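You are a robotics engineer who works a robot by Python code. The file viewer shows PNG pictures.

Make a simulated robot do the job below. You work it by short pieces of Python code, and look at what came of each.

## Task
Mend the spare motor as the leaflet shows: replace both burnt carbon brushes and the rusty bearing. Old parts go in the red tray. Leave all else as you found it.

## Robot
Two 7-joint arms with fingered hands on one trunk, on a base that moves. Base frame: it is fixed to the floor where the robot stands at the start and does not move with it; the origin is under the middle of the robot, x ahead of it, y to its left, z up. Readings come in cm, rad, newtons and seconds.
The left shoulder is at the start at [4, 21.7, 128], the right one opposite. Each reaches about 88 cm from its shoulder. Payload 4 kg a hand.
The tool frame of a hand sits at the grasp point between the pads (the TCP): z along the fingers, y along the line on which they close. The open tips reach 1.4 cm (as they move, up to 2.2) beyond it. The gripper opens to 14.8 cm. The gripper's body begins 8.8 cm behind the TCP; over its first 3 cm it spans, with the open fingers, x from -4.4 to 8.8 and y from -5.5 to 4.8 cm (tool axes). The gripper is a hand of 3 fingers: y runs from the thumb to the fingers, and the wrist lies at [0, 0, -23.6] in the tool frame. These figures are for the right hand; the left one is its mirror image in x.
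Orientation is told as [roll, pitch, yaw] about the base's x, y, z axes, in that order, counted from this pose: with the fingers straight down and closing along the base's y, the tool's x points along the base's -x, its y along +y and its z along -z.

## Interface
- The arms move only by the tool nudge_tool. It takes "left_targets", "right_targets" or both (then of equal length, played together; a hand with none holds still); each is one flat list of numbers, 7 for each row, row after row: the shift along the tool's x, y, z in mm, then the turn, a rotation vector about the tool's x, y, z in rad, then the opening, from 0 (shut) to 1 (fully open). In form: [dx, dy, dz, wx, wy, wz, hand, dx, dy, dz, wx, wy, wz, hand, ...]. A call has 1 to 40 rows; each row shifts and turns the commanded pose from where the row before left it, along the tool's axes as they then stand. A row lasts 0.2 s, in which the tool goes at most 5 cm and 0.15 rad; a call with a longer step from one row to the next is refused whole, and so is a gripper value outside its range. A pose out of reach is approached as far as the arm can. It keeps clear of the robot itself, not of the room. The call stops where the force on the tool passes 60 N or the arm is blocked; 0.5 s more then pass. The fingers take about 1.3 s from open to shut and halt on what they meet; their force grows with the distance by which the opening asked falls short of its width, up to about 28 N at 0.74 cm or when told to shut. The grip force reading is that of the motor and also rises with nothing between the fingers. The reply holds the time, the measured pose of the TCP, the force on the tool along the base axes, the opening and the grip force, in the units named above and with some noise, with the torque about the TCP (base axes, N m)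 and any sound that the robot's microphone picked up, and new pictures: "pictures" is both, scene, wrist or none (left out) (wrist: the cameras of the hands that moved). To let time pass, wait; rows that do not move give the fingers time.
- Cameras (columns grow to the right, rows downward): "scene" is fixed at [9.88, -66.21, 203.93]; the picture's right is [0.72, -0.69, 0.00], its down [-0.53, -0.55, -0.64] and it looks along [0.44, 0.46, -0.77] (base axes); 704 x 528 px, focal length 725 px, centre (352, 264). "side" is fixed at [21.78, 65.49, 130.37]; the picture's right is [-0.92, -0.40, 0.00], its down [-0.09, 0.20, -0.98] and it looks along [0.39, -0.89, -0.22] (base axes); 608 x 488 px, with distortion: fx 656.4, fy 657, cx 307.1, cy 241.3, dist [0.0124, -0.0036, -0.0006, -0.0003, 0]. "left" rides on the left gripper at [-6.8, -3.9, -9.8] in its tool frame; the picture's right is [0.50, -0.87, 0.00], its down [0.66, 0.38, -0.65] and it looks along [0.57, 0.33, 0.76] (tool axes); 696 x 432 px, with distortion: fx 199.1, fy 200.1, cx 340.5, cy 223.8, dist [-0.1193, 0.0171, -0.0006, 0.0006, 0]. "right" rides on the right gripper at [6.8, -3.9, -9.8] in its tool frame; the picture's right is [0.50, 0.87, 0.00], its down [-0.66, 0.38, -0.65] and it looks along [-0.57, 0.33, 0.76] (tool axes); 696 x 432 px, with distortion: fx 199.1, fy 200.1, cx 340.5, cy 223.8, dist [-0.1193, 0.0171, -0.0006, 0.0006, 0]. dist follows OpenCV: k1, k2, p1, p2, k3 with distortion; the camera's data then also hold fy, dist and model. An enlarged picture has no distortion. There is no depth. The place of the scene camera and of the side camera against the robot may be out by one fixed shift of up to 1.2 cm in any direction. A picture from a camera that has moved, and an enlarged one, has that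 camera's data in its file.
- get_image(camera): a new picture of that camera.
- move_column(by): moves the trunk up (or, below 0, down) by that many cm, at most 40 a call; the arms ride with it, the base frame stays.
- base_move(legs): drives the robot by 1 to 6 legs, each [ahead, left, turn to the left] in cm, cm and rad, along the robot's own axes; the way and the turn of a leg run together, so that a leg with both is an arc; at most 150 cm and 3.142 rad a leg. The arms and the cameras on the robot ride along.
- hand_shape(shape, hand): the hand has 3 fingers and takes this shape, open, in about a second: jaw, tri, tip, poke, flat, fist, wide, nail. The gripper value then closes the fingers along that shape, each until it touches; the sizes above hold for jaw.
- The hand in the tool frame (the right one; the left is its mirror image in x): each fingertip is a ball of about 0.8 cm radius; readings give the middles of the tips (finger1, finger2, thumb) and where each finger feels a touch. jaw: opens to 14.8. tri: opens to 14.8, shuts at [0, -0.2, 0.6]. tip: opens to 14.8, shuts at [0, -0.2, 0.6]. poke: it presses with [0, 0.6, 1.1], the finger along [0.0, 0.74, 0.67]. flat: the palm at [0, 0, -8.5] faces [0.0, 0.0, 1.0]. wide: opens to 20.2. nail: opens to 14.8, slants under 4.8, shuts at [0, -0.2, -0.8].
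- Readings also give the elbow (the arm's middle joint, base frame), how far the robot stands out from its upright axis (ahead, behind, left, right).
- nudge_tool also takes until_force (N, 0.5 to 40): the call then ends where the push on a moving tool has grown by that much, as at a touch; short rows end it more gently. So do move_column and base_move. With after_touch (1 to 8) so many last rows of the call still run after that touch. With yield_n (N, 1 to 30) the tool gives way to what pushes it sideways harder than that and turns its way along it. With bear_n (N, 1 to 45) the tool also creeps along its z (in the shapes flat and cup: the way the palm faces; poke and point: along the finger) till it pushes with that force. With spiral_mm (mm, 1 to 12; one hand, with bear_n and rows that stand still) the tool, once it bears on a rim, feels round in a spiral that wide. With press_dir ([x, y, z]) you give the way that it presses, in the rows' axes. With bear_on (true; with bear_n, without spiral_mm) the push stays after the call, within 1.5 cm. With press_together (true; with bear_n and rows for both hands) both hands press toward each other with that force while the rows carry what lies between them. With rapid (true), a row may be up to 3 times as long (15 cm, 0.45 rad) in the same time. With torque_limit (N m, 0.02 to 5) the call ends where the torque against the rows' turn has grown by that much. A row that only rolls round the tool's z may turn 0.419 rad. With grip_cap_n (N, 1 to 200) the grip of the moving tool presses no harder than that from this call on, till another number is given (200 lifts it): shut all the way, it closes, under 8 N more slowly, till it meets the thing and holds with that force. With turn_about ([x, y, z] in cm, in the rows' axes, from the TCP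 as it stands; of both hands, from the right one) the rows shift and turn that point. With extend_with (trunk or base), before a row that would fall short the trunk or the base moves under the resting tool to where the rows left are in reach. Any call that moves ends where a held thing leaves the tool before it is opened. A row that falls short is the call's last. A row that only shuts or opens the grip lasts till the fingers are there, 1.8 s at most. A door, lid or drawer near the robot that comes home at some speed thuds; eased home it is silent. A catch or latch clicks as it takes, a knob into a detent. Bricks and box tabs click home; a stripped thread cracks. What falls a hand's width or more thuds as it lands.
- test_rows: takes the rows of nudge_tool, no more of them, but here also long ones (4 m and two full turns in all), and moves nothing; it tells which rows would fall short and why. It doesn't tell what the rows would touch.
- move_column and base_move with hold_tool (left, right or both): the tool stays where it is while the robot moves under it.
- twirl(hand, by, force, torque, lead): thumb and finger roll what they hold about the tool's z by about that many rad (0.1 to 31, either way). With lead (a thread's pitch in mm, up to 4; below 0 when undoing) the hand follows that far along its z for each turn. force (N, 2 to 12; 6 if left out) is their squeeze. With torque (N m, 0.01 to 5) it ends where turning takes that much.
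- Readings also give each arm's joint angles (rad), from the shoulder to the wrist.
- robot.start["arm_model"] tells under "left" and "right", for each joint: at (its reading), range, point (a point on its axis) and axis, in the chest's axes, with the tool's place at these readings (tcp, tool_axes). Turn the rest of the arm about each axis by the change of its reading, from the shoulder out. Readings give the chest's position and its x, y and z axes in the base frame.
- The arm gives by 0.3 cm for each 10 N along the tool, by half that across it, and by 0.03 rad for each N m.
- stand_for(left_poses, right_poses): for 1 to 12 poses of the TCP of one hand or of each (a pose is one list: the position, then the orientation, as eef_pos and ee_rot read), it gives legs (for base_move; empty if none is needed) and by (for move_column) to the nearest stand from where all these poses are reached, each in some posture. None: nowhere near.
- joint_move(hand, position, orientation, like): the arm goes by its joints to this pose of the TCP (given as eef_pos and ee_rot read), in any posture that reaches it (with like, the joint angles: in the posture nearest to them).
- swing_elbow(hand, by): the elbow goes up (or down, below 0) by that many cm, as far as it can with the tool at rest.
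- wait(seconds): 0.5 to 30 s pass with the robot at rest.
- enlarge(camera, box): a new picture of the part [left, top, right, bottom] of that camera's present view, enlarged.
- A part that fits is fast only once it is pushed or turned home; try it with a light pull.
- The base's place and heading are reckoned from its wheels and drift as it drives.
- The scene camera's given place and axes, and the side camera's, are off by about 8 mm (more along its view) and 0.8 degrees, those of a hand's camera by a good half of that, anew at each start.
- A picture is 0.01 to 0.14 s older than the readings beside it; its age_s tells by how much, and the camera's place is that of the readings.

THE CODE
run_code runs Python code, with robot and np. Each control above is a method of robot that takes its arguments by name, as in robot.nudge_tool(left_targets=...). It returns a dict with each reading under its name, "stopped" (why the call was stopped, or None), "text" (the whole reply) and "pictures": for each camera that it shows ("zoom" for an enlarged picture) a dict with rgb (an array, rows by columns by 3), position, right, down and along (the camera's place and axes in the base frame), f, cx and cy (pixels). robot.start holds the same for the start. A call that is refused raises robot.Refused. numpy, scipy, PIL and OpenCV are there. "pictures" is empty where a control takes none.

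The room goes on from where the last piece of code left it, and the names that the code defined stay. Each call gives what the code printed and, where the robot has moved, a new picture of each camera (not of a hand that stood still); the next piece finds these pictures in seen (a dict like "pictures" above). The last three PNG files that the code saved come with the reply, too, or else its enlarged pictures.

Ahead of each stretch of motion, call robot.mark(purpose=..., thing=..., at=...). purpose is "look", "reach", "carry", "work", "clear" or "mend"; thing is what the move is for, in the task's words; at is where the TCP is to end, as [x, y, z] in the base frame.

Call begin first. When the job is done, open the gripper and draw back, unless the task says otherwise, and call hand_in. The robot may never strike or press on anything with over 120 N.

Request:
begin()

```text
The code runs in /workdir/runs/start0.
time_s: 0.0
left_eef_pos: [48.8, 20.8, 122.36]
left_ee_rot: [-0.002, 0.001, 0.001]
left_contact_force: [0.4, 0.1, -0.2]
left_moment: [0.0, -0.01, 0.01]
left_gripper_width: 14.79
left_grasp_force: 0.1
left_shape: jaw
left_fingertips: [[-7.12, 4.11, 0.62], [7.16, 4.14, 0.59], [0.04, -8.22, 0.57]]
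left_joint angles: [2.011, 0.686, -1.644, 1.682, -1.958, 2.152, -1.304]
left_elbow: [31.17, 42.59, 140.86]
right_eef_pos: [34.52, -16.77, 116.48]
right_ee_rot: [0.002, 0.001, -0.001]
right_contact_force: [0.0, 0.2, 0.1]
right_moment: [0.03, 0.01, -0.02]
right_gripper_width: 14.8
right_grasp_force: 0.1
right_shape: jaw
right_fingertips: [[7.15, 4.12, 0.6], [-7.15, 4.11, 0.6], [-0.05, -8.21, 0.6]]
right_joint angles: [1.691, 0.719, -1.229, 2.302, -2.049, 2.286, 2.384]
right_elbow: [33.05, -43.51, 132.4]
trunk travel left (down, up): [-45.0, 5.6]
robot x, y, heading: [-0.07, 0.24, -0.003]
stands out: [58.2, 27.6, 49.4, 50.8]
chest position: [0.51, -0.01, 127.92]
chest axes: [[1.0, 0.0, -0.0044], [0.0, 1.0, 0.0], [0.0044, 0.0, 1.0]]
at 0 s; pictures: scene, right, left, side
```

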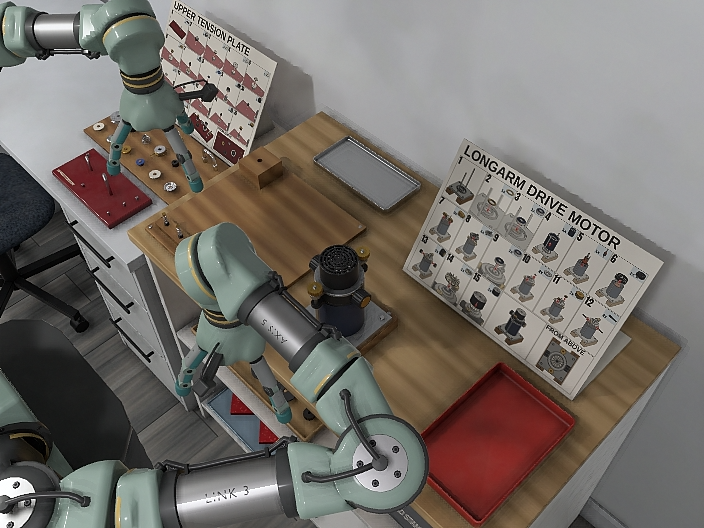

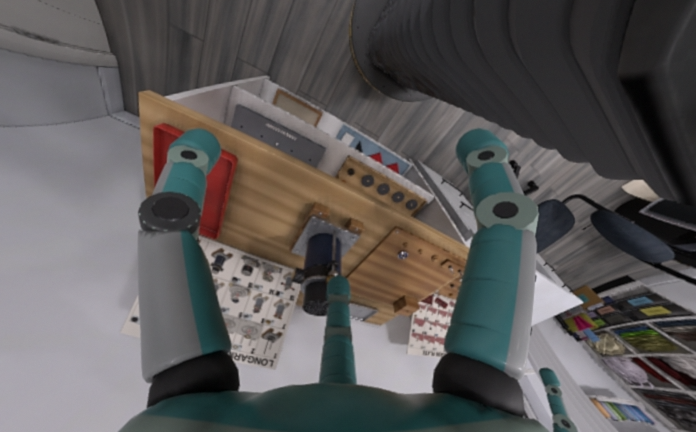

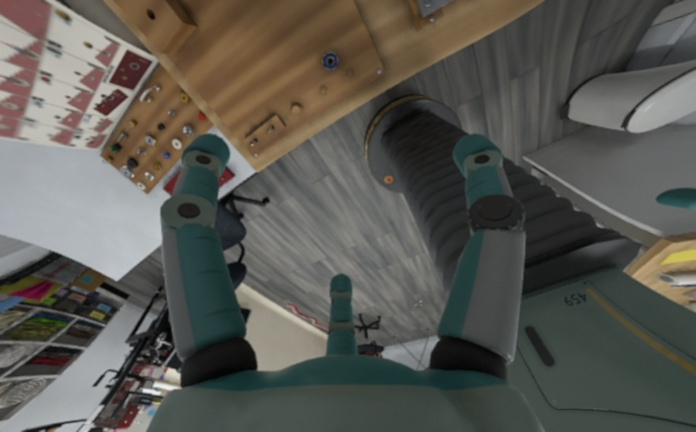

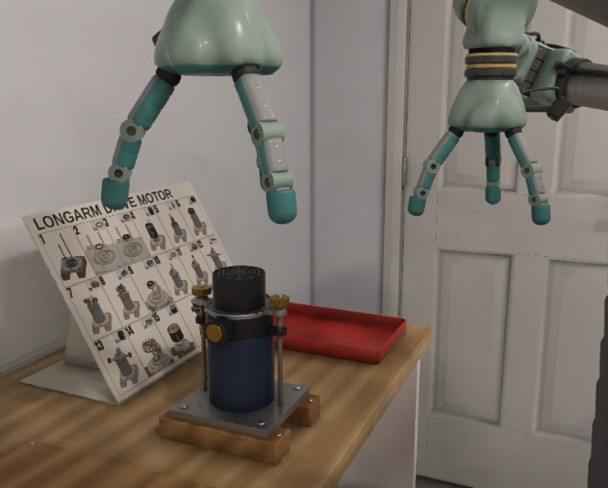

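```python
from PIL import Image
def save(p,name):
    Image.fromarray(p['rgb'] if isinstance(p,dict) else p).save(name)
r=robot.enlarge(camera='scene',box=[395,130,670,405]); save(r['pictures']['zoom'],'a.png'); print(r['text'])
print({k:v for k,v in r['pictures']['zoom'].items() if k!='rgb'}, r['pictures']['zoom']['rgb'].shape)
r=robot.enlarge(camera='scene',box=[280,230,410,370]); save(r['pictures']['zoom'],'b.png')
r=robot.enlarge(camera='side',box=[150,250,330,470]); save(r['pictures']['zoom'],'c.png')
print(robot.start.keys())
print(robot.start['arm_model'])
```

```text
1.92 times; it has an f, cx and cy of its own
{'position': array([  9.88, -66.21, 203.93]), 'right': array([ 0.7195, -0.6945,  0.    ]), 'down': array([-0.534 , -0.5533, -0.6393]), 'along': array([ 0.444 ,  0.46  , -0.7689]), 'f': 1392.6, 'cx': 28.2, 'cy': 257.3, 'age_s': 0.105} (528, 704, 3)
dict_keys(['stopped', 'text', 'time_s', 'left_eef_pos', 'left_ee_rot', 'left_contact_force', 'left_moment', 'left_gripper_width', 'left_grasp_force', 'left_shape', 'left_fingertips', 'left_joint angles', 'left_elbow', 'right_eef_pos', 'right_ee_rot', 'right_contact_force', 'right_moment', 'right_gripper_width', 'right_grasp_force', 'right_shape', 'right_fingertips', 'right_joint angles', 'right_elbow', 'trunk travel left (down, up)', 'robot x, y, heading', 'stands out', 'chest position', 'chest axes', 'pictures', 'arm_model'])
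{'left': {'at': [2.0101, 0.68609, -1.64393, 1.6825, -1.95826, 2.15234, -1.30428], 'range': [[-1.15192, 2.96706], [-0.40143, 2.56563], [-2.56563, 2.56563], [0.03491, 2.51327], [-2.86234, 2.86234], [-2.86234, 2.86234], [-3.00197, 3.00197]], 'point': [[3.44, 14.64, 0.1], [3.44, 21.65, 0.1], [11.1, 28.59, 3.74], [30.77, 42.47, 12.85], [37.69, 36.66, 15.39], [47.52, 20.84, 18.54], [47.56, 20.83, 13.04]], 'axis': [[0.0, -1.0, 0.0], [-0.4293, 0.0, 0.9032], [-0.6988, -0.6335, -0.3322], [0.3863, 0.0566, -0.9206], [-0.5203, 0.8375, -0.1668], [0.224, 0.8361, 0.5008], [-0.0076, 0.0013, 1.0]], 'slides': [False, False, False, False, False, False, False], 'tcp': [47.69, 20.8, -5.02], 'tool_axes': [[-1.0, -0.0004, -0.0076], [-0.0004, 1.0, -0.0013], [0.0076, -0.0013, -1.0]]}, 'right': {'at': [1.69035, 0.71855, -1.22906, 2.30191, -2.04884, 2.28586, 2.38377], 'range': [[-1.15192, 2.96706], [-0.40143, 2.56563], [-2.56563, 2.56563], [0.03491, 2.51327], [-2.86234, 2.86234], [-2.86234, 2.86234], [-3.00197, 3.00197]], 'point': [[3.44, -14.65, 0.1], [3.44, -21.66, 0.1], [11.62, -28.87, 1.12], [32.45, -43.57, 4.73], [34.64, -35.02, 7.91], [33.29, -16.75, 12.49], [33.33, -16.74, 6.99]], 'axis': [[0.0, -1.0, 0.0], [0.1236, 0.0, -0.9923], [0.747, -0.6583, 0.093], [-0.3354, -0.2523, 0.9077], [-0.0714, 0.9675, 0.2425], [-0.6243, 0.5972, -0.5036], [0.007, 0.0016, -1.0]], 'slides': [False, False, False, False, False, False, False], 'tcp': [33.45, -16.71, -11.08], 'tool_axes': [[-1.0, 0.002, -0.007], [0.0019, 1.0, 0.0016], [0.007, 0.0016, -1.0]]}}
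at 0 s; pictures: a.png, b.png, c.png
```

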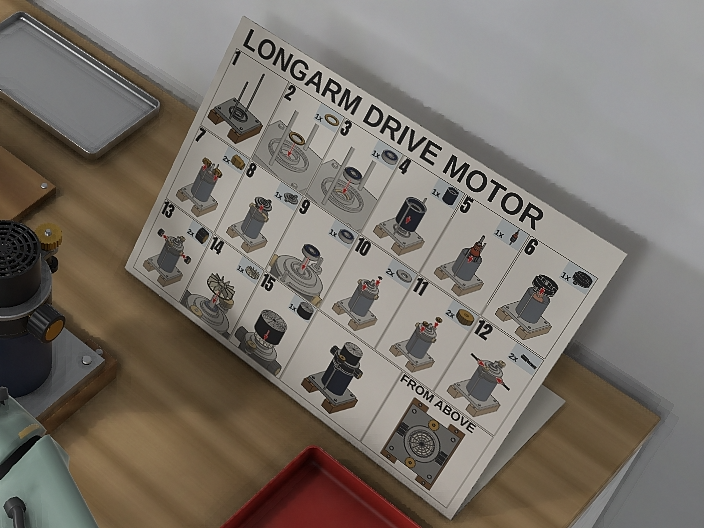

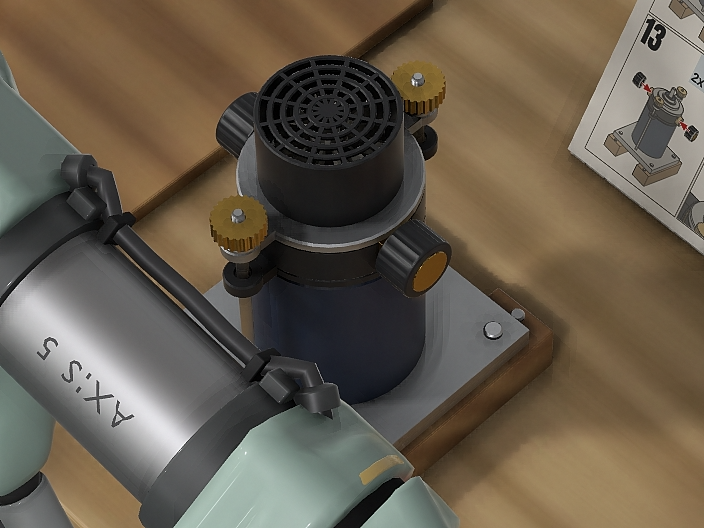

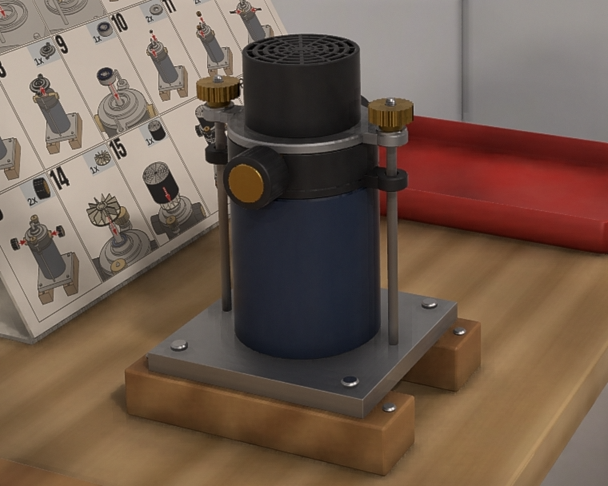

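```python
def zoom(cam,box,name=None):
    r=robot.enlarge(camera=cam,box=[int(b) for b in box]); p=r['pictures']['zoom']
    if name: save(p,name)
    return p
zoom('scene',[435,150,555,240],'a.png')
zoom('scene',[520,200,640,300],'b.png')
zoom('scene',[410,200,530,300],'c.png')
```

```text
at 0 s; pictures: a.png, b.png, c.png
```

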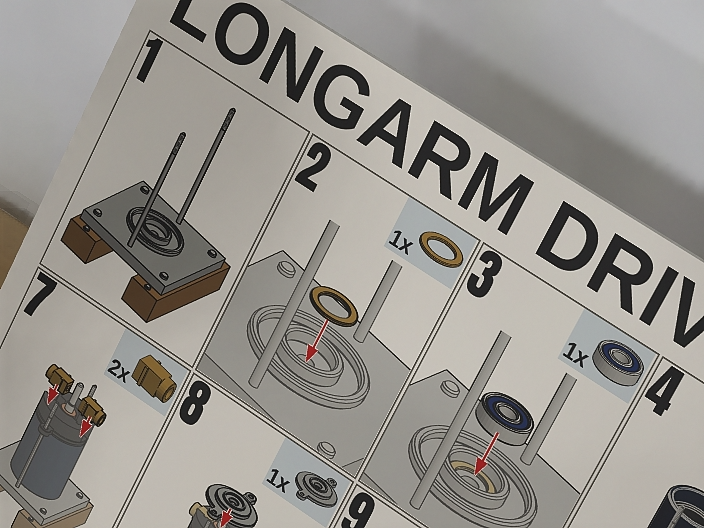

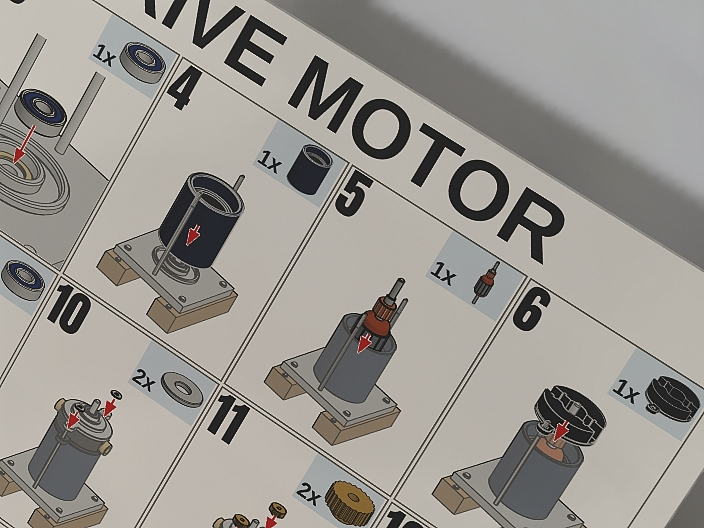

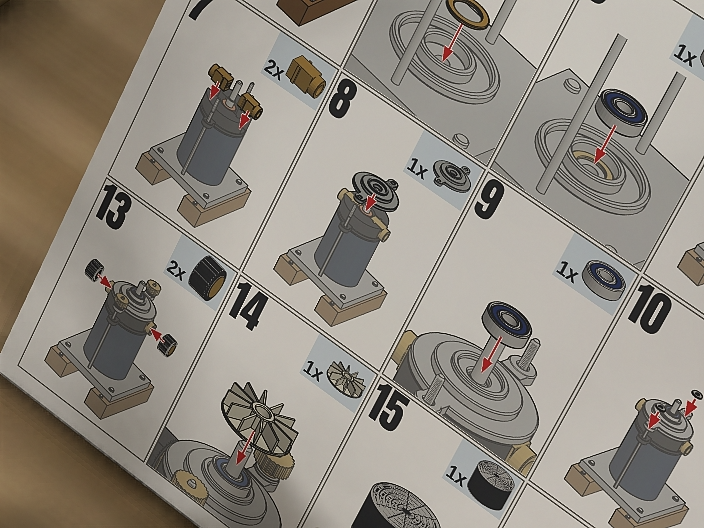

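```python
zoom('scene',[400,235,520,335],'a.png')
zoom('scene',[495,260,615,350],'b.png')
zoom('scene',[480,300,600,400],'c.png')
```

```text
at 0 s; pictures: a.png, b.png, c.png
```

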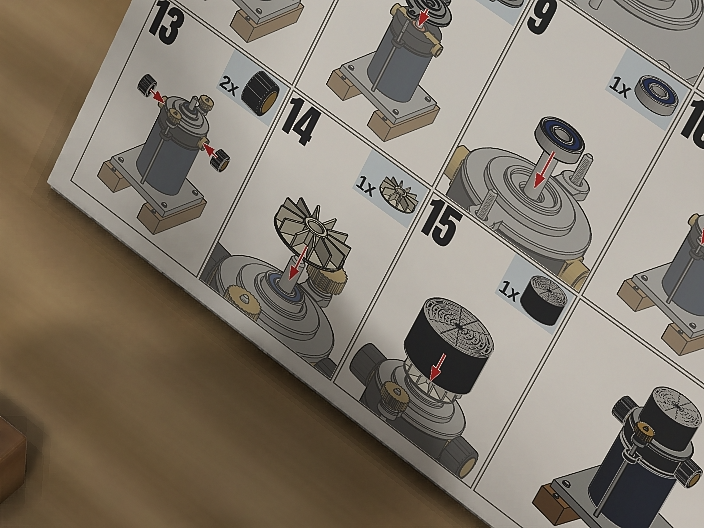

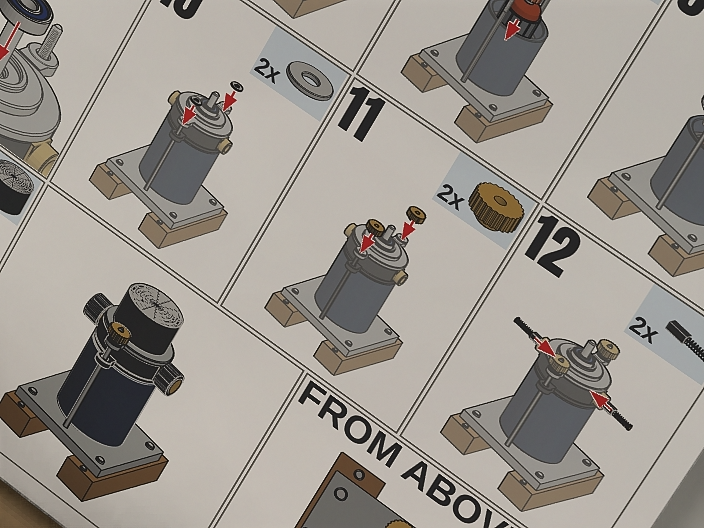

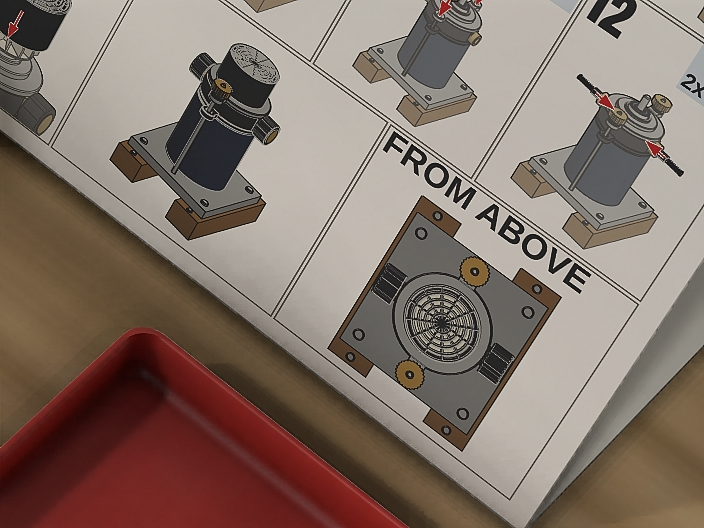

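```python
zoom('scene',[120,140,380,335],'a.png')
zoom('left',[230,20,400,160],'b.png')
zoom('scene',[560,280,640,345],'c.png')
```

```text
at 0 s; pictures: a.png, b.png, c.png
```

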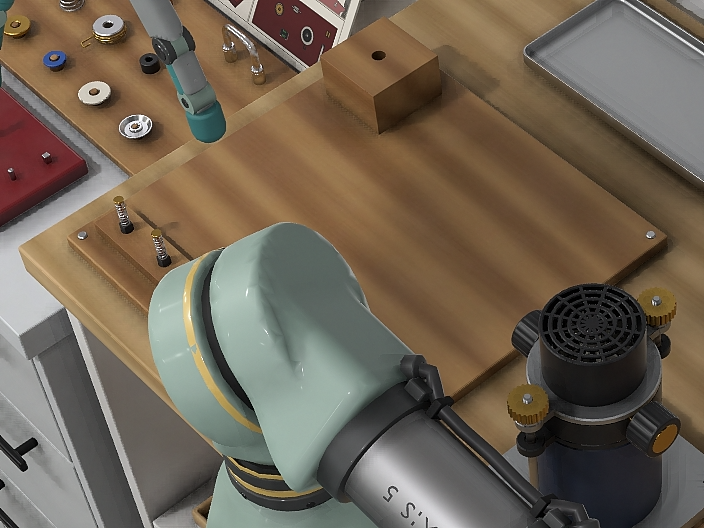

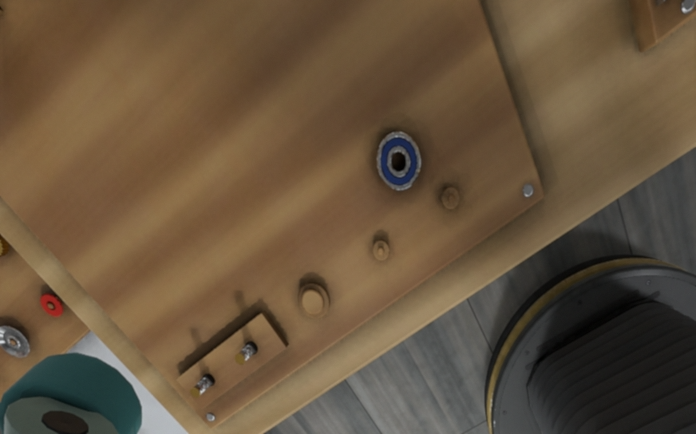

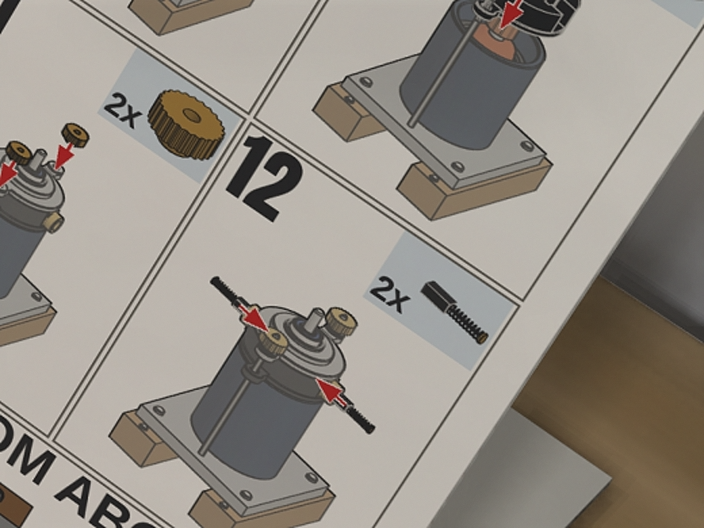

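```python
import cv2
from scipy.spatial.transform import Rotation as Rot
P=robot.start['pictures']
for k,v in P.items(): print(k,{a:b for a,b in v.items() if a!='rgb'})
def ray(p,u,v):
    fx=p['f']; fy=p.get('fy',fx)
    if p.get('dist') is not None:
        K=np.array([[fx,0,p['cx']],[0,fy,p['cy']],[0,0,1]])
        x,y=cv2.undistortPointsIter(np.array([[[u,v]]],float),K,np.array(p['dist'],float),None,None,(3,100,1e-9))[0,0]
    else: x,y=(u-p['cx'])/fx,(v-p['cy'])/fy
    d=x*np.array(p['right'])+y*np.array(p['down'])+np.array(p['along'])
    return np.array(p['position'],float),d/np.linalg.norm(d)
def proj(p,X):
    X=np.atleast_2d(X)-np.array(p['position'])
    c=np.stack([X@np.array(p['right']),X@np.array(p['down']),X@np.array(p['along'])],1)
    fx=p['f']; fy=p.get('fy',fx)
    K=np.array([[fx,0,p['cx']],[0,fy,p['cy']],[0,0,1]])
    d=np.array(p['dist'],float) if p.get('dist') is not None else np.zeros(5)
    return cv2.projectPoints(c,np.zeros(3),np.zeros(3),K,d)[0][:,0]
def tri(*obs):
    A=np.zeros((3,3));b=np.zeros(3);R=[]
    for p,u,v in obs:
        o,d=ray(p,u,v);M=np.eye(3)-np.outer(d,d);A+=M;b+=M@o;R.append((o,M))
    X=np.linalg.solve(A,b)
    return X.round(2),[round(float(np.linalg.norm(M@(X-o))),2) for o,M in R]
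def onz(p,u,v,z):
    o,d=ray(p,u,v); return (o+d*(z-o[2])/d[2]).round(2)
Z={}
Z['sc_m']=zoom('scene',[285,235,405,355],'a.png')
Z['si_m']=zoom('side',[170,255,310,365],'b.png')
Z['r_m']=zoom('right',[270,190,400,330],'c.png')
```

```text
scene {'position': array([  9.88, -66.21, 203.93]), 'right': array([ 0.7195, -0.6945,  0.    ]), 'down': array([-0.534 , -0.5533, -0.6393]), 'along': array([ 0.444 ,  0.46  , -0.7689]), 'f': 725.3, 'cx': 352.0, 'cy': 264.0, 'age_s': 0.105}
right {'position': array([ 27.58, -20.62, 126.41]), 'right': array([-0.5005,  0.8658,  0.0022]), 'down': array([0.6559, 0.3774, 0.6537]), 'along': array([ 0.5652,  0.3287, -0.7567]), 'f': 199.1, 'cx': 340.5, 'cy': 223.8, 'fy': 200.1, 'dist': array([-0.1193,  0.0171, -0.0006,  0.0006,  0.    ]), 'model': 'radial', 'age_s': 0.023}
left {'position': array([ 55.51,  16.79, 132.12]), 'right': array([-0.4997, -0.8662,  0.    ]), 'down': array([-0.6542,  0.3775,  0.6552]), 'along': array([-0.5676,  0.3274, -0.7554]), 'f': 199.1, 'cx': 340.5, 'cy': 223.8, 'fy': 200.1, 'dist': array([-0.1193,  0.0171, -0.0006,  0.0006,  0.    ]), 'model': 'radial', 'age_s': 0.04}
side {'position': array([ 21.78,  65.49, 130.37]), 'right': array([-0.9165, -0.3999,  0.    ]), 'down': array([-0.0864,  0.1981, -0.9764]), 'along': array([ 0.3905, -0.8949, -0.2161]), 'f': 656.4, 'cx': 307.1, 'cy': 241.3, 'fy': 657.0, 'dist': array([ 0.0124, -0.0036, -0.0006, -0.0003,  0.    ]), 'model': 'radial', 'age_s': 0.09}
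at 0 s; pictures: a.png, b.png, c.png
```

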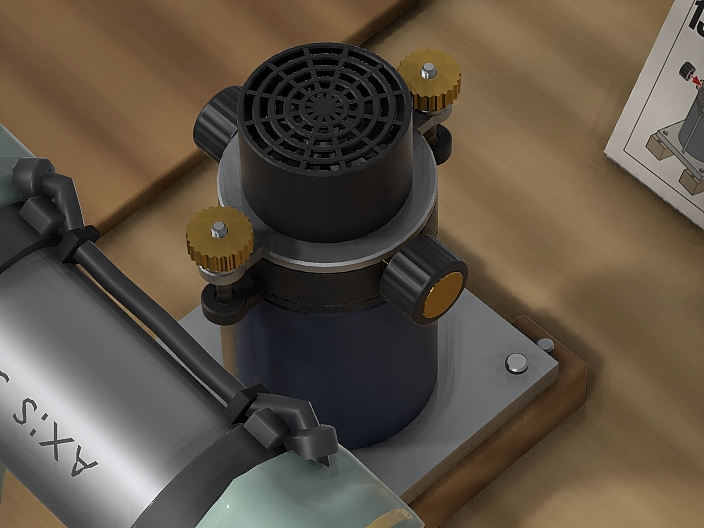

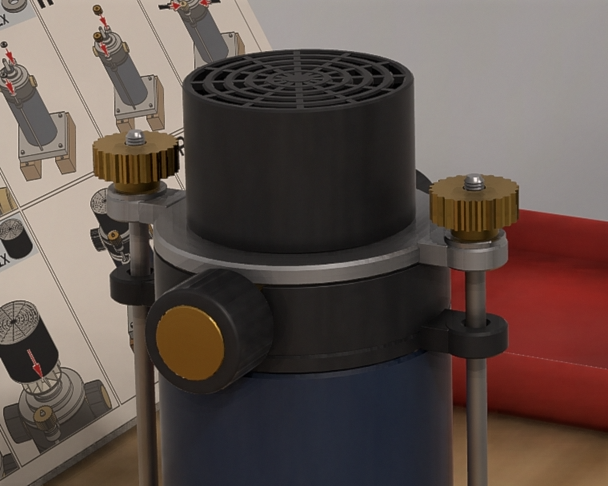

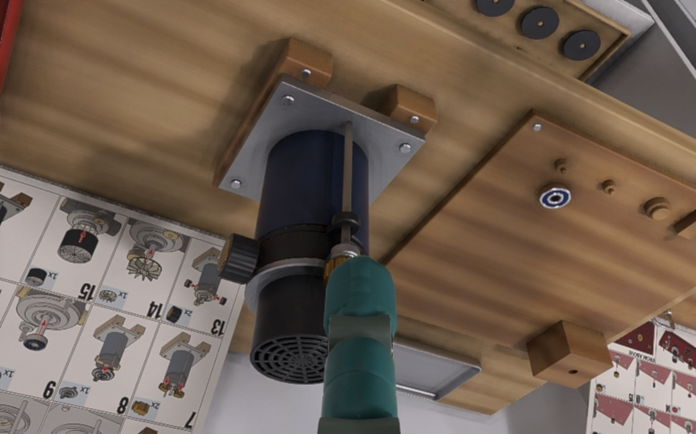

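```python
a,b,c=Z['sc_m'],Z['si_m'],Z['r_m']
print('cover top',tri((a,324,107),(b,297,77)),tri((a,324,107),(b,297,77),(c,296,358)))
print('near rod top',tri((a,219,227),(b,475,178)))
print('far rod top',tri((a,428,68),(b,135,134)))
Z['si_b']=zoom('side',[150,360,330,480],'a.png')
Z['l_b']=zoom('left',[230,20,400,160])
Z['r_b']=zoom('right',[370,205,480,305],'b.png')
Z['sc_b']=zoom('scene',[130,185,250,275],'c.png')
```

```text
cover top (array([ 63.64,  -6.92, 108.22]), [0.53, 0.53]) (array([ 63.32,  -6.17, 108.11]), [0.99, 0.51, 0.85])
near rod top (array([ 57.82,  -6.99, 105.76]), [0.6, 0.6])
far rod top (array([ 69.44,  -6.87, 105.8 ]), [0.55, 0.55])
at 0 s; pictures: a.png, b.png, c.png
```

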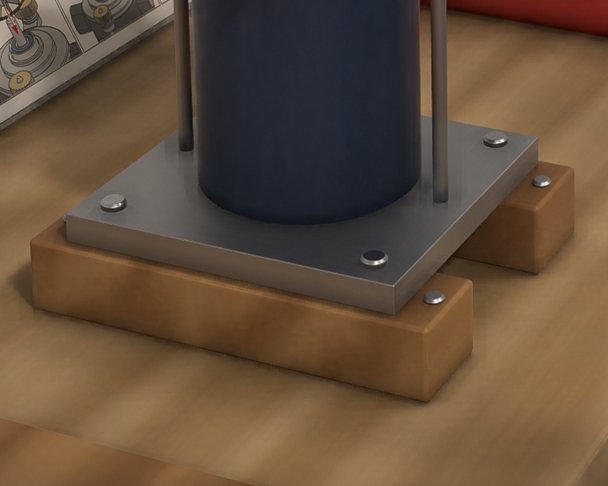

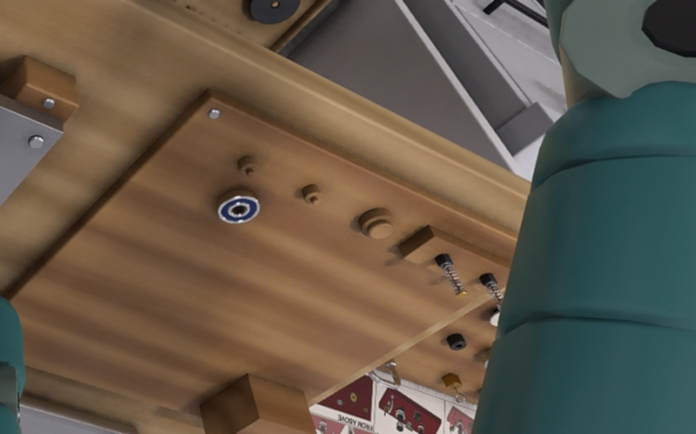

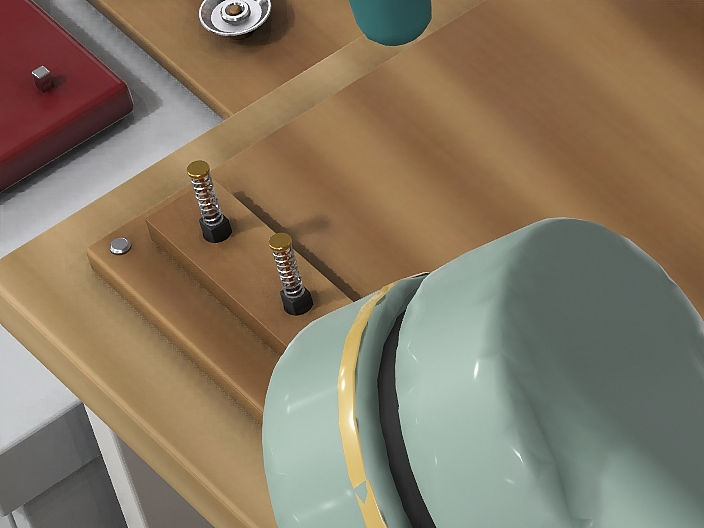

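```python
S=robot.start
def Rtool(rot):
    R0=np.diag([-1.,1,-1])
    return Rot.from_euler('xyz',rot).as_matrix()@R0
def tips(r,h):
    R=Rtool(r[h+'_ee_rot']); return np.array(r[h+'_eef_pos'])+np.array(r[h+'_fingertips'])@R.T
print(tips(S,'left'),tips(S,'right'))
from PIL import ImageDraw
def overlay(p,pts,name,col=(255,0,0),r=3):
    im=Image.fromarray(p['rgb']).convert('RGB'); d=ImageDraw.Draw(im)
    for i,(u,v) in enumerate(proj(p,np.array(pts,float))):
        d.ellipse([u-r,v-r,u+r,v+r],outline=col); d.text((u+5,v),str(i),fill=col)
    im.save(name)
T=np.vstack([tips(S,'left'),tips(S,'right')])
Z['si_tl']=zoom('side',[90,100,310,260]); overlay(Z['si_tl'],T,'a.png')
Z['si_tr']=zoom('side',[400,140,560,260]); overlay(Z['si_tr'],T,'b.png')
Z['sc_tl']=zoom('scene',[95,115,215,205]); overlay(Z['sc_tl'],T,'c.png')
```

```text
[[ 55.91525591  24.91586909 121.72466156]
 [ 41.63527007  24.93164906 121.76888148]
 [ 48.7676676   12.57884    121.80648141]] [[ 27.37353658 -12.64165971 115.89539149]
 [ 41.67351226 -12.66595968 115.88107149]
 [ 34.56117475 -24.97882886 115.86353152]]
at 0 s; pictures: a.png, b.png, c.png
```

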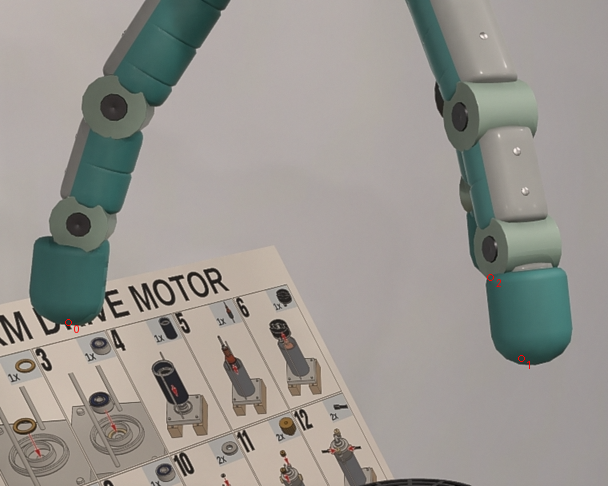

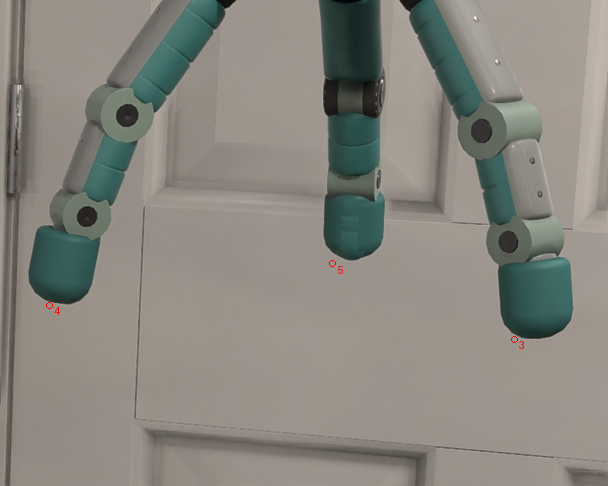

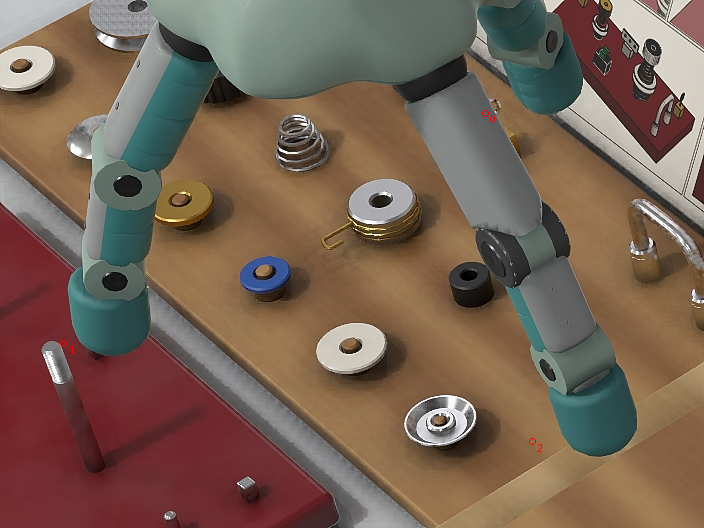

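```python
Z['sc_tr']=zoom('scene',[170,345,300,440]); overlay(Z['sc_tr'],T,'a.png')
Z['l_m']=zoom('left',[360,0,480,90],'b.png')
Z['sc_b2']=zoom('scene',[230,125,430,275],'c.png')
```

```text
at 0 s; pictures: a.png, b.png, c.png
```

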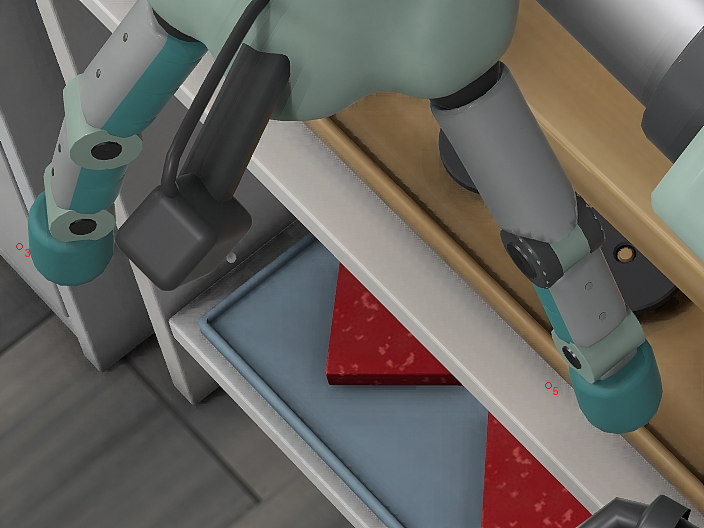

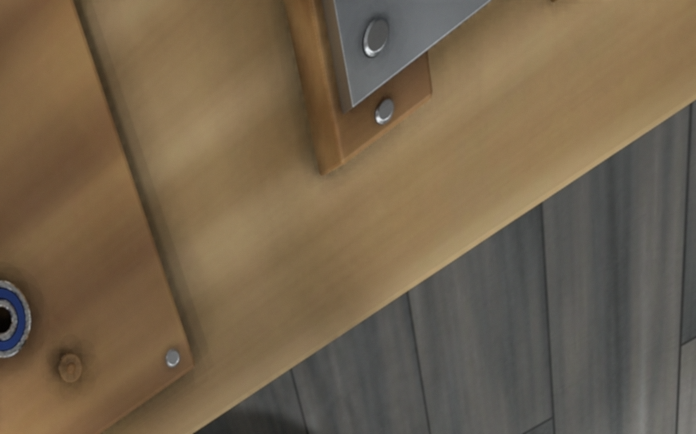

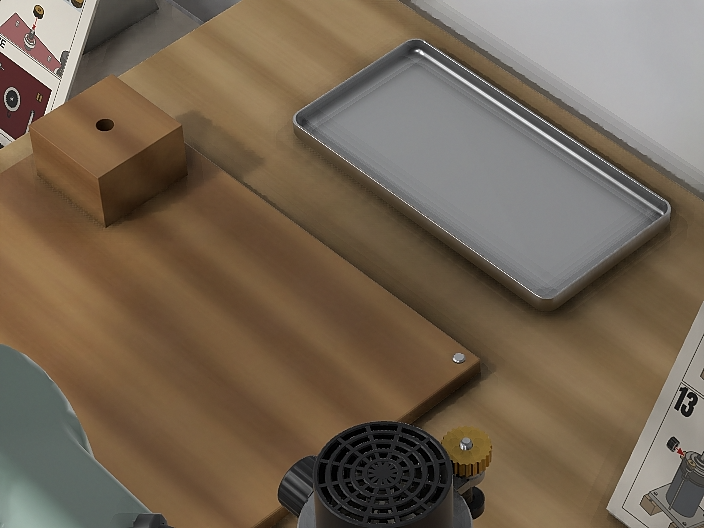

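```python
Z['sc_red']=zoom('scene',[390,345,610,528],'a.png')
Z['si_b2']=zoom('side',[0,350,180,488],'b.png')
Z['l_b2']=zoom('left',[100,0,300,180],'c.png')
```

```text
at 0 s; pictures: a.png, b.png, c.png
```

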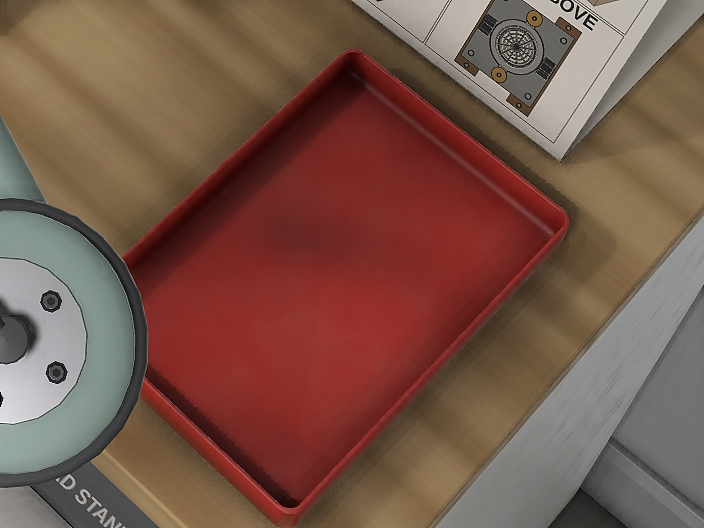

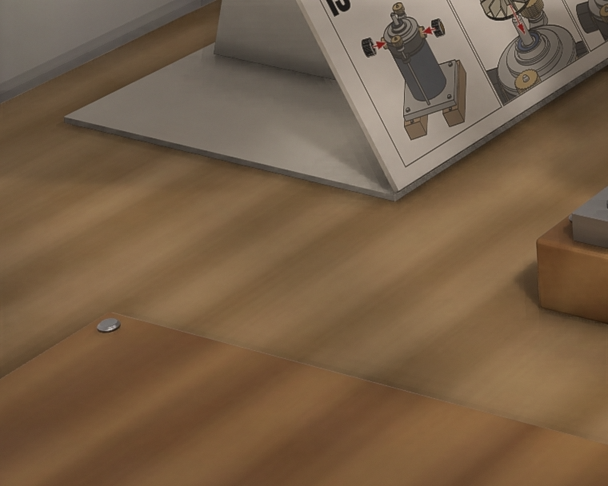

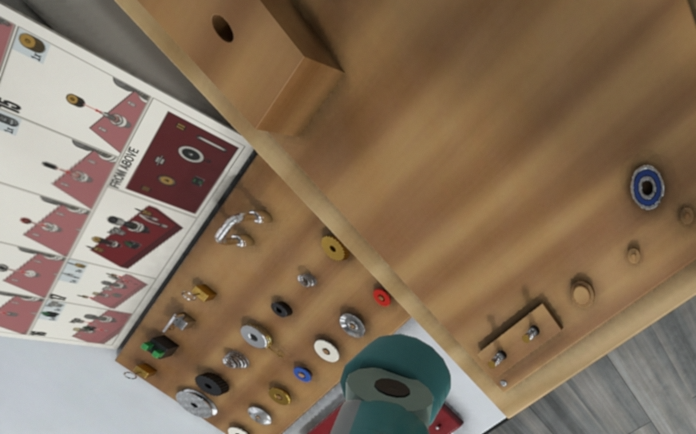

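```python
for k in ['l_m','r_b','si_b']: print(k,{a:b for a,b in Z[k].items() if a!='rgb'})
```

```text
l_m {'position': array([ 55.51,  16.79, 132.12]), 'right': array([-0.4997, -0.8662,  0.    ]), 'down': array([-0.6542,  0.3775,  0.6552]), 'along': array([-0.5676,  0.3274, -0.7554]), 'f': 640.0, 'cx': 37.2, 'cy': 887.1, 'age_s': 0.04}
r_b {'position': array([ 27.58, -20.62, 126.41]), 'right': array([-0.5005,  0.8658,  0.0022]), 'down': array([0.6559, 0.3774, 0.6537]), 'along': array([ 0.5652,  0.3287, -0.7567]), 'f': 799.7, 'cx': -16.6, 'cy': 79.9, 'age_s': 0.023}
si_b {'position': array([ 21.78,  65.49, 130.37]), 'right': array([-0.9165, -0.3999,  0.    ]), 'down': array([-0.0864,  0.1981, -0.9764]), 'along': array([ 0.3905, -0.8949, -0.2161]), 'f': 2219.5, 'cx': 530.5, 'cy': -353.9, 'age_s': 0.09}
at 0 s; pictures: none, as the robot has not moved
```

```python
from scipy.optimize import least_squares
CAMS=['scene','side','left','right']
CORR={c:np.zeros(6) for c in CAMS}
def camof(key):
    return {'sc':'scene','si':'side','l':'left','r':'right'}[key.split('_')[0]]
for k in Z: Z[k]['cam']=camof(k)
for k in P: P[k]['cam']=k
def zoom(cam,box,name=None):
    r=robot.enlarge(camera=cam,box=[int(b) for b in box]); p=r['pictures']['zoom']; p['cam']=cam
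    if name: save(p,name)
    return p
def axes(p,corr=None):
    M=np.stack([p['right'],p['down'],p['along']],1).astype(float)
    U,_,Vt=np.linalg.svd(M); M=U@Vt
    c=(corr or CORR)[p['cam']]
    return np.array(p['position'],float)+M@c[:3], M@Rot.from_rotvec(c[3:]).as_matrix()
def norm_uv(p,u,v):
    fx=p['f']; fy=p.get('fy',fx)
    if p.get('dist') is not None:
        K=np.array([[fx,0,p['cx']],[0,fy,p['cy']],[0,0,1]])
        return cv2.undistortPointsIter(np.array([[[u,v]]],float),K,np.array(p['dist'],float),None,None,(3,100,1e-9))[0,0]
    return np.array([(u-p['cx'])/fx,(v-p['cy'])/fy])
def ray(p,u,v):
    o,M=axes(p); d=M@np.append(norm_uv(p,u,v),1); return o,d/np.linalg.norm(d)
def proj(p,X):
    o,M=axes(p); c=(np.atleast_2d(np.array(X,float))-o)@M
    fx=p['f']; fy=p.get('fy',fx)
    K=np.array([[fx,0,p['cx']],[0,fy,p['cy']],[0,0,1]])
    d=np.array(p['dist'],float) if p.get('dist') is not None else np.zeros(5)
    return cv2.projectPoints(c,np.zeros(3),np.zeros(3),K,d)[0][:,0]
def BA(obs,known,verbose=True,extra=None):
    # obs: (name,pic,u,v,sigma_px); known: name->(xyz,sigma)
    names=sorted({o[0] for o in obs}); X0=[]
    for n in names:
        if n in known: X0.append(known[n][0])
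        else: X0.append(tri(*[(o[1],o[2],o[3]) for o in obs if o[0]==n])[0])
    nu=[norm_uv(o[1],o[2],o[3]) for o in obs]
    base=[axes(o[1],{c:np.zeros(6) for c in CAMS}) for o in obs]
    sg={'scene':[.8,.8,1.2,.01,.01,.01],'side':[.8,.8,1.2,.01,.01,.01],'left':[.3,.3,.4,.006,.006,.006],'right':[.3,.3,.4,.006,.006,.006]}
    ix={n:i for i,n in enumerate(names)}
    def f(x):
        C={c:x[6*i:6*i+6] for i,c in enumerate(CAMS)}; X=x[24:].reshape(-1,3); r=[]
        RC={c:Rot.from_rotvec(C[c][3:]).as_matrix() for c in CAMS}
        for o,n,(o0,M0) in zip(obs,nu,base):
            c=o[1]['cam']; q=((X[ix[o[0]]]-o0)@M0-C[c][:3])@RC[c]
            r.extend((q[:2]/q[2]-n)*o[1]['f']/o[4])
        for c in CAMS: r.extend(C[c]/sg[c])
        for n in known:
            if n in ix: r.extend((X[ix[n]]-known[n][0])/known[n][1])
        if extra: r.extend(extra({n:X[ix[n]] for n in names}))
        return np.array(r)
    x0=np.concatenate([np.concatenate([CORR[c] for c in CAMS]),np.ravel(X0)])
    s=least_squares(f,x0,loss='soft_l1',x_scale='jac')
    for i,c in enumerate(CAMS): CORR[c]=s.x[6*i:6*i+6]
    X={n:s.x[24:].reshape(-1,3)[ix[n]] for n in names}
    if verbose:
        r=f(s.x)
        for c in CAMS: print(c,CORR[c].round(4))
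        for n in names: print(n,X[n].round(2),[(o[1]['cam'][:2],(r[2*i:2*i+2]*o[4]).round(1).tolist()) for i,o in enumerate(obs) if o[0]==n])
    return X
known={'t%d'%i:(T[i],0.1) for i in range(6)}
O=[('t0',Z['si_tl'],69,298,4),('t1',Z['si_tl'],529,334,4),('t3',Z['si_tr'],536,312,4),('t4',Z['si_tr'],61,279,4),('t5',Z['si_tr'],354,238,4),
('t1',Z['sc_tl'],110,322,5),('t2',Z['sc_tl'],598,422,5),('t0',Z['sc_tl'],547,82,5),('t3',Z['sc_tr'],70,250,5),('t5',Z['sc_tr'],619,398,5),
('cover',Z['sc_m'],324,107,2),('cover',Z['si_m'],297,77,2),('cover',Z['r_m'],296,358,3),
('rodN',Z['sc_m'],219,227,2),('rodN',Z['si_m'],475,178,2),('rodF',Z['sc_m'],428,68,2),('rodF',Z['si_m'],135,134,2),
('plNL',Z['si_b'],374,256,2),('plNL',Z['r_m'],405,149,2),('plNL',Z['r_b'],36,143,2),('plNL',Z['l_m'],377,36,2),
('plNR',Z['si_b'],496,137,2),('plNR',Z['r_m'],288,101,2),
('plFR',Z['sc_m'],516,361,2),('plFR',Z['r_m'],236,185,2),
('wNL',Z['si_b'],434,296,2),('wNL',Z['r_m'],414,120,2),('wNL',Z['l_m'],385,110,2),
('wNR',Z['si_b'],541,180,2),('wNR',Z['r_m'],307,74,2),
('bNR',Z['r_b'],214,115,2),('bNR',Z['l_m'],173,357,2),('bNR',Z['l_b'],528,190,2),('bNR',Z['r_m'],537,128,2),
('bNL',Z['l_b'],210,418,2),('bNL',Z['sc_b'],120,244,2),
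('bFR',Z['sc_b2'],458,357,2),('bFR',Z['si_b2'],108,324,2),
('brg',Z['l_b'],399,161,2),('brg',Z['r_b'],239,210,2),
('hole',Z['sc_b2'],105,125,2),('hole',Z['l_b2'],222,28,2),('hole',Z['r_m'],573,372,2),
('brR',Z['sc_b'],280,240,2),('brR',Z['r_b'],462,293,2),('brR',Z['l_b'],243,357,3),
('brL',Z['sc_b'],198,167,2),('brL',Z['l_b'],199,390,3),
('peg3',Z['l_b'],312,301,2),('peg3',Z['r_b'],381,231,2),
('peg2',Z['l_b'],380,252,2),('peg2',Z['r_b'],314,200,2),
('peg1',Z['l_b'],450,200,2),('peg1',Z['r_b'],250,171,2),
]
X=BA(O,known)
```

```text
scene [-3.2030e-01  2.7660e-01  2.9855e+00 -1.0000e-03 -1.6800e-02  1.3000e-03]
side [ 0.0428  0.4102  0.7135 -0.0045 -0.0051  0.0012]
left [-0.0013 -0.0531 -0.3066  0.0024  0.0017 -0.0004]
right [ 2.687e-01  1.290e-02  5.522e-01  3.200e-03 -1.600e-03  5.000e-04]
bFR [82.96 11.2  87.75] [('sc', [0.0, -0.1]), ('si', [0.1, 0.0])]
bNL [50.77 42.54 87.62] [('le', [0.4, -1.3]), ('sc', [-0.4, -0.2])]
bNR [51.27 10.79 87.81] [('ri', [-0.4, 0.1]), ('le', [-0.2, 0.5]), ('le', [0.1, -0.1]), ('ri', [-0.3, 0.1])]
brL [53.16 39.17 92.45] [('sc', [0.4, 0.2]), ('le', [-0.7, 3.3])]
brR [53.28 34.38 92.26] [('sc', [-0.2, 0.3]), ('ri', [-1.1, 0.7]), ('le', [-0.8, 2.4])]
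brg [57.1  17.89 88.6 ] [('le', [-0.0, 0.2]), ('ri', [-0.2, 0.1])]
cover [ 62.48  -5.07 107.71] [('sc', [0.8, -0.0]), ('si', [0.3, 0.2]), ('ri', [4.2, 1.1])]
hole [77.91 38.15 92.27] [('sc', [-0.3, -0.9]), ('le', [0.5, -0.4]), ('ri', [0.2, -0.9])]
peg1 [53.59 15.85 88.55] [('le', [0.1, -0.5]), ('ri', [0.6, -0.2])]
peg2 [53.54 21.76 88.64] [('le', [0.1, -0.7]), ('ri', [0.7, -0.2])]
peg3 [53.5  28.14 88.92] [('le', [-0.1, 0.8]), ('ri', [-0.8, 0.1])]
plFR [ 68.09 -10.27  90.76] [('sc', [-0.1, -0.3]), ('ri', [-0.4, -0.6])]
plNL [56.77  0.38 90.8 ] [('si', [0.1, 0.0]), ('ri', [0.2, -0.2]), ('ri', [0.5, -0.0]), ('le', [0.0, -0.3])]
plNR [ 56.89 -10.39  90.75] [('si', [-0.0, -0.0]), ('ri', [0.0, -0.1])]
rodF [ 68.09  -4.95 105.35] [('sc', [-0.1, 0.3]), ('si', [-0.2, -0.1])]
rodN [ 56.79  -5.16 105.32] [('sc', [-0.3, 0.7]), ('si', [-0.5, -0.3])]
t0 [ 55.93  24.92 121.75] [('si', [-0.2, 0.3]), ('sc', [-0.6, 2.3])]
t1 [ 41.58  24.96 121.77] [('si', [0.2, -0.2]), ('sc', [5.1, -0.8])]
t2 [ 48.79  12.54 121.78] [('sc', [-3.1, -2.1])]
t3 [ 27.35 -12.61 115.91] [('si', [0.2, 0.2]), ('sc', [2.5, 0.6])]
t4 [ 41.71 -12.66 115.89] [('si', [2.2, 0.7])]
t5 [ 34.54 -25.03 115.86] [('si', [-2.2, 0.5]), ('sc', [-2.7, -1.5])]
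wNL [ 5.458e+01 -4.000e-02  8.949e+01] [('si', [0.1, -0.1]), ('ri', [0.3, -0.2]), ('le', [-0.1, -0.2])]
wNR [54.71 -9.93 89.51] [('si', [0.1, 0.1]), ('ri', [-0.1, 0.2])]
at 0 s; pictures: none, as the robot has not moved
```

```python
p=Z['sc_red']
for uv in [(352,50),(570,220),(293,516)]: print('red rim',onz(p,*uv,89.5))
print('table edge',onz(Z['l_m'],200,430,86.8),onz(Z['l_m'],690,100,86.8))
p=Z['sc_b2']
for uv in [(415,38),(672,205),(548,303),(292,122)]: print('grey rim',onz(p,*uv,88.3))
print('leaflet',onz(P['scene'],403,270,86.8),onz(P['scene'],573,399,86.8))
print('leaflet top',tri((P['scene'],464,138),(P['side'],22,217)),tri((P['scene'],663,262),(P['side'],189,181)))
# wood runner bottom corner
print('runner corner', tri((Z['si_b'],427,401),(Z['l_m'],322,172)))
# caps
print('capR centre at y=-12.?', [onz(Z['sc_m'],443,294,z) for z in (101,101.5,102)])
o,d=ray(Z['si_m'],190,342); 
for x in (62.45,): print('capL',o+d*(x-o[0])/d[0])
o,d=ray(Z['sc_m'],443,294); print('capR',o+d*(62.45-o[0])/d[0])
Z['si_cap']=zoom('side',[195,305,275,365],'a.png')
Z['sc_cap']=zoom('scene',[310,240,390,310],'b.png')
print(robot.stand_for(left_poses=[[53.2,39,91,0,0,0],[62.5,-5,105,0,0,0],[78,38,100,0,0,0]],right_poses=[[68,-5,104,0,0,0],[58,-42,92,0,0,0],[53.2,34.4,91,0,0,0]])['text'])
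```

```text
red rim [ 76.91 -31.41  89.5 ]
red rim [ 76.99 -47.66  89.5 ]
red rim [ 51.91 -47.74  89.5 ]
table edge [47.34 10.52 86.8 ] [ 47.88 -13.22  86.8 ]
grey rim [100.77  33.94  88.3 ]
grey rim [101.38  10.81  88.3 ]
grey rim [89.67 10.23 88.3 ]
grey rim [89.28 33.47 88.3 ]
leaflet [81.47 -2.96 86.8 ] [ 81.86 -44.37  86.8 ]
leaflet top (array([ 96.32,  -2.84, 112.66]), [0.04, 0.04]) (array([ 96.04, -44.41, 112.8 ]), [0.05, 0.05])
runner corner (array([54.  ,  1.78, 86.47]), [0.0, 0.0])
capR centre at y=-12.? [array([ 63.  , -11.06, 101.  ]), array([ 62.75, -11.33, 101.5 ]), array([ 62.49, -11.6 , 102.  ])]
capL [ 62.45         1.26315239 101.71529503]
capR [ 62.45       -11.6341951  102.06836741]
legs: [[15.0, 15.0, 0.0]]
by: -10.0
at 0 s; pictures: scene, side, a.png, b.png
```

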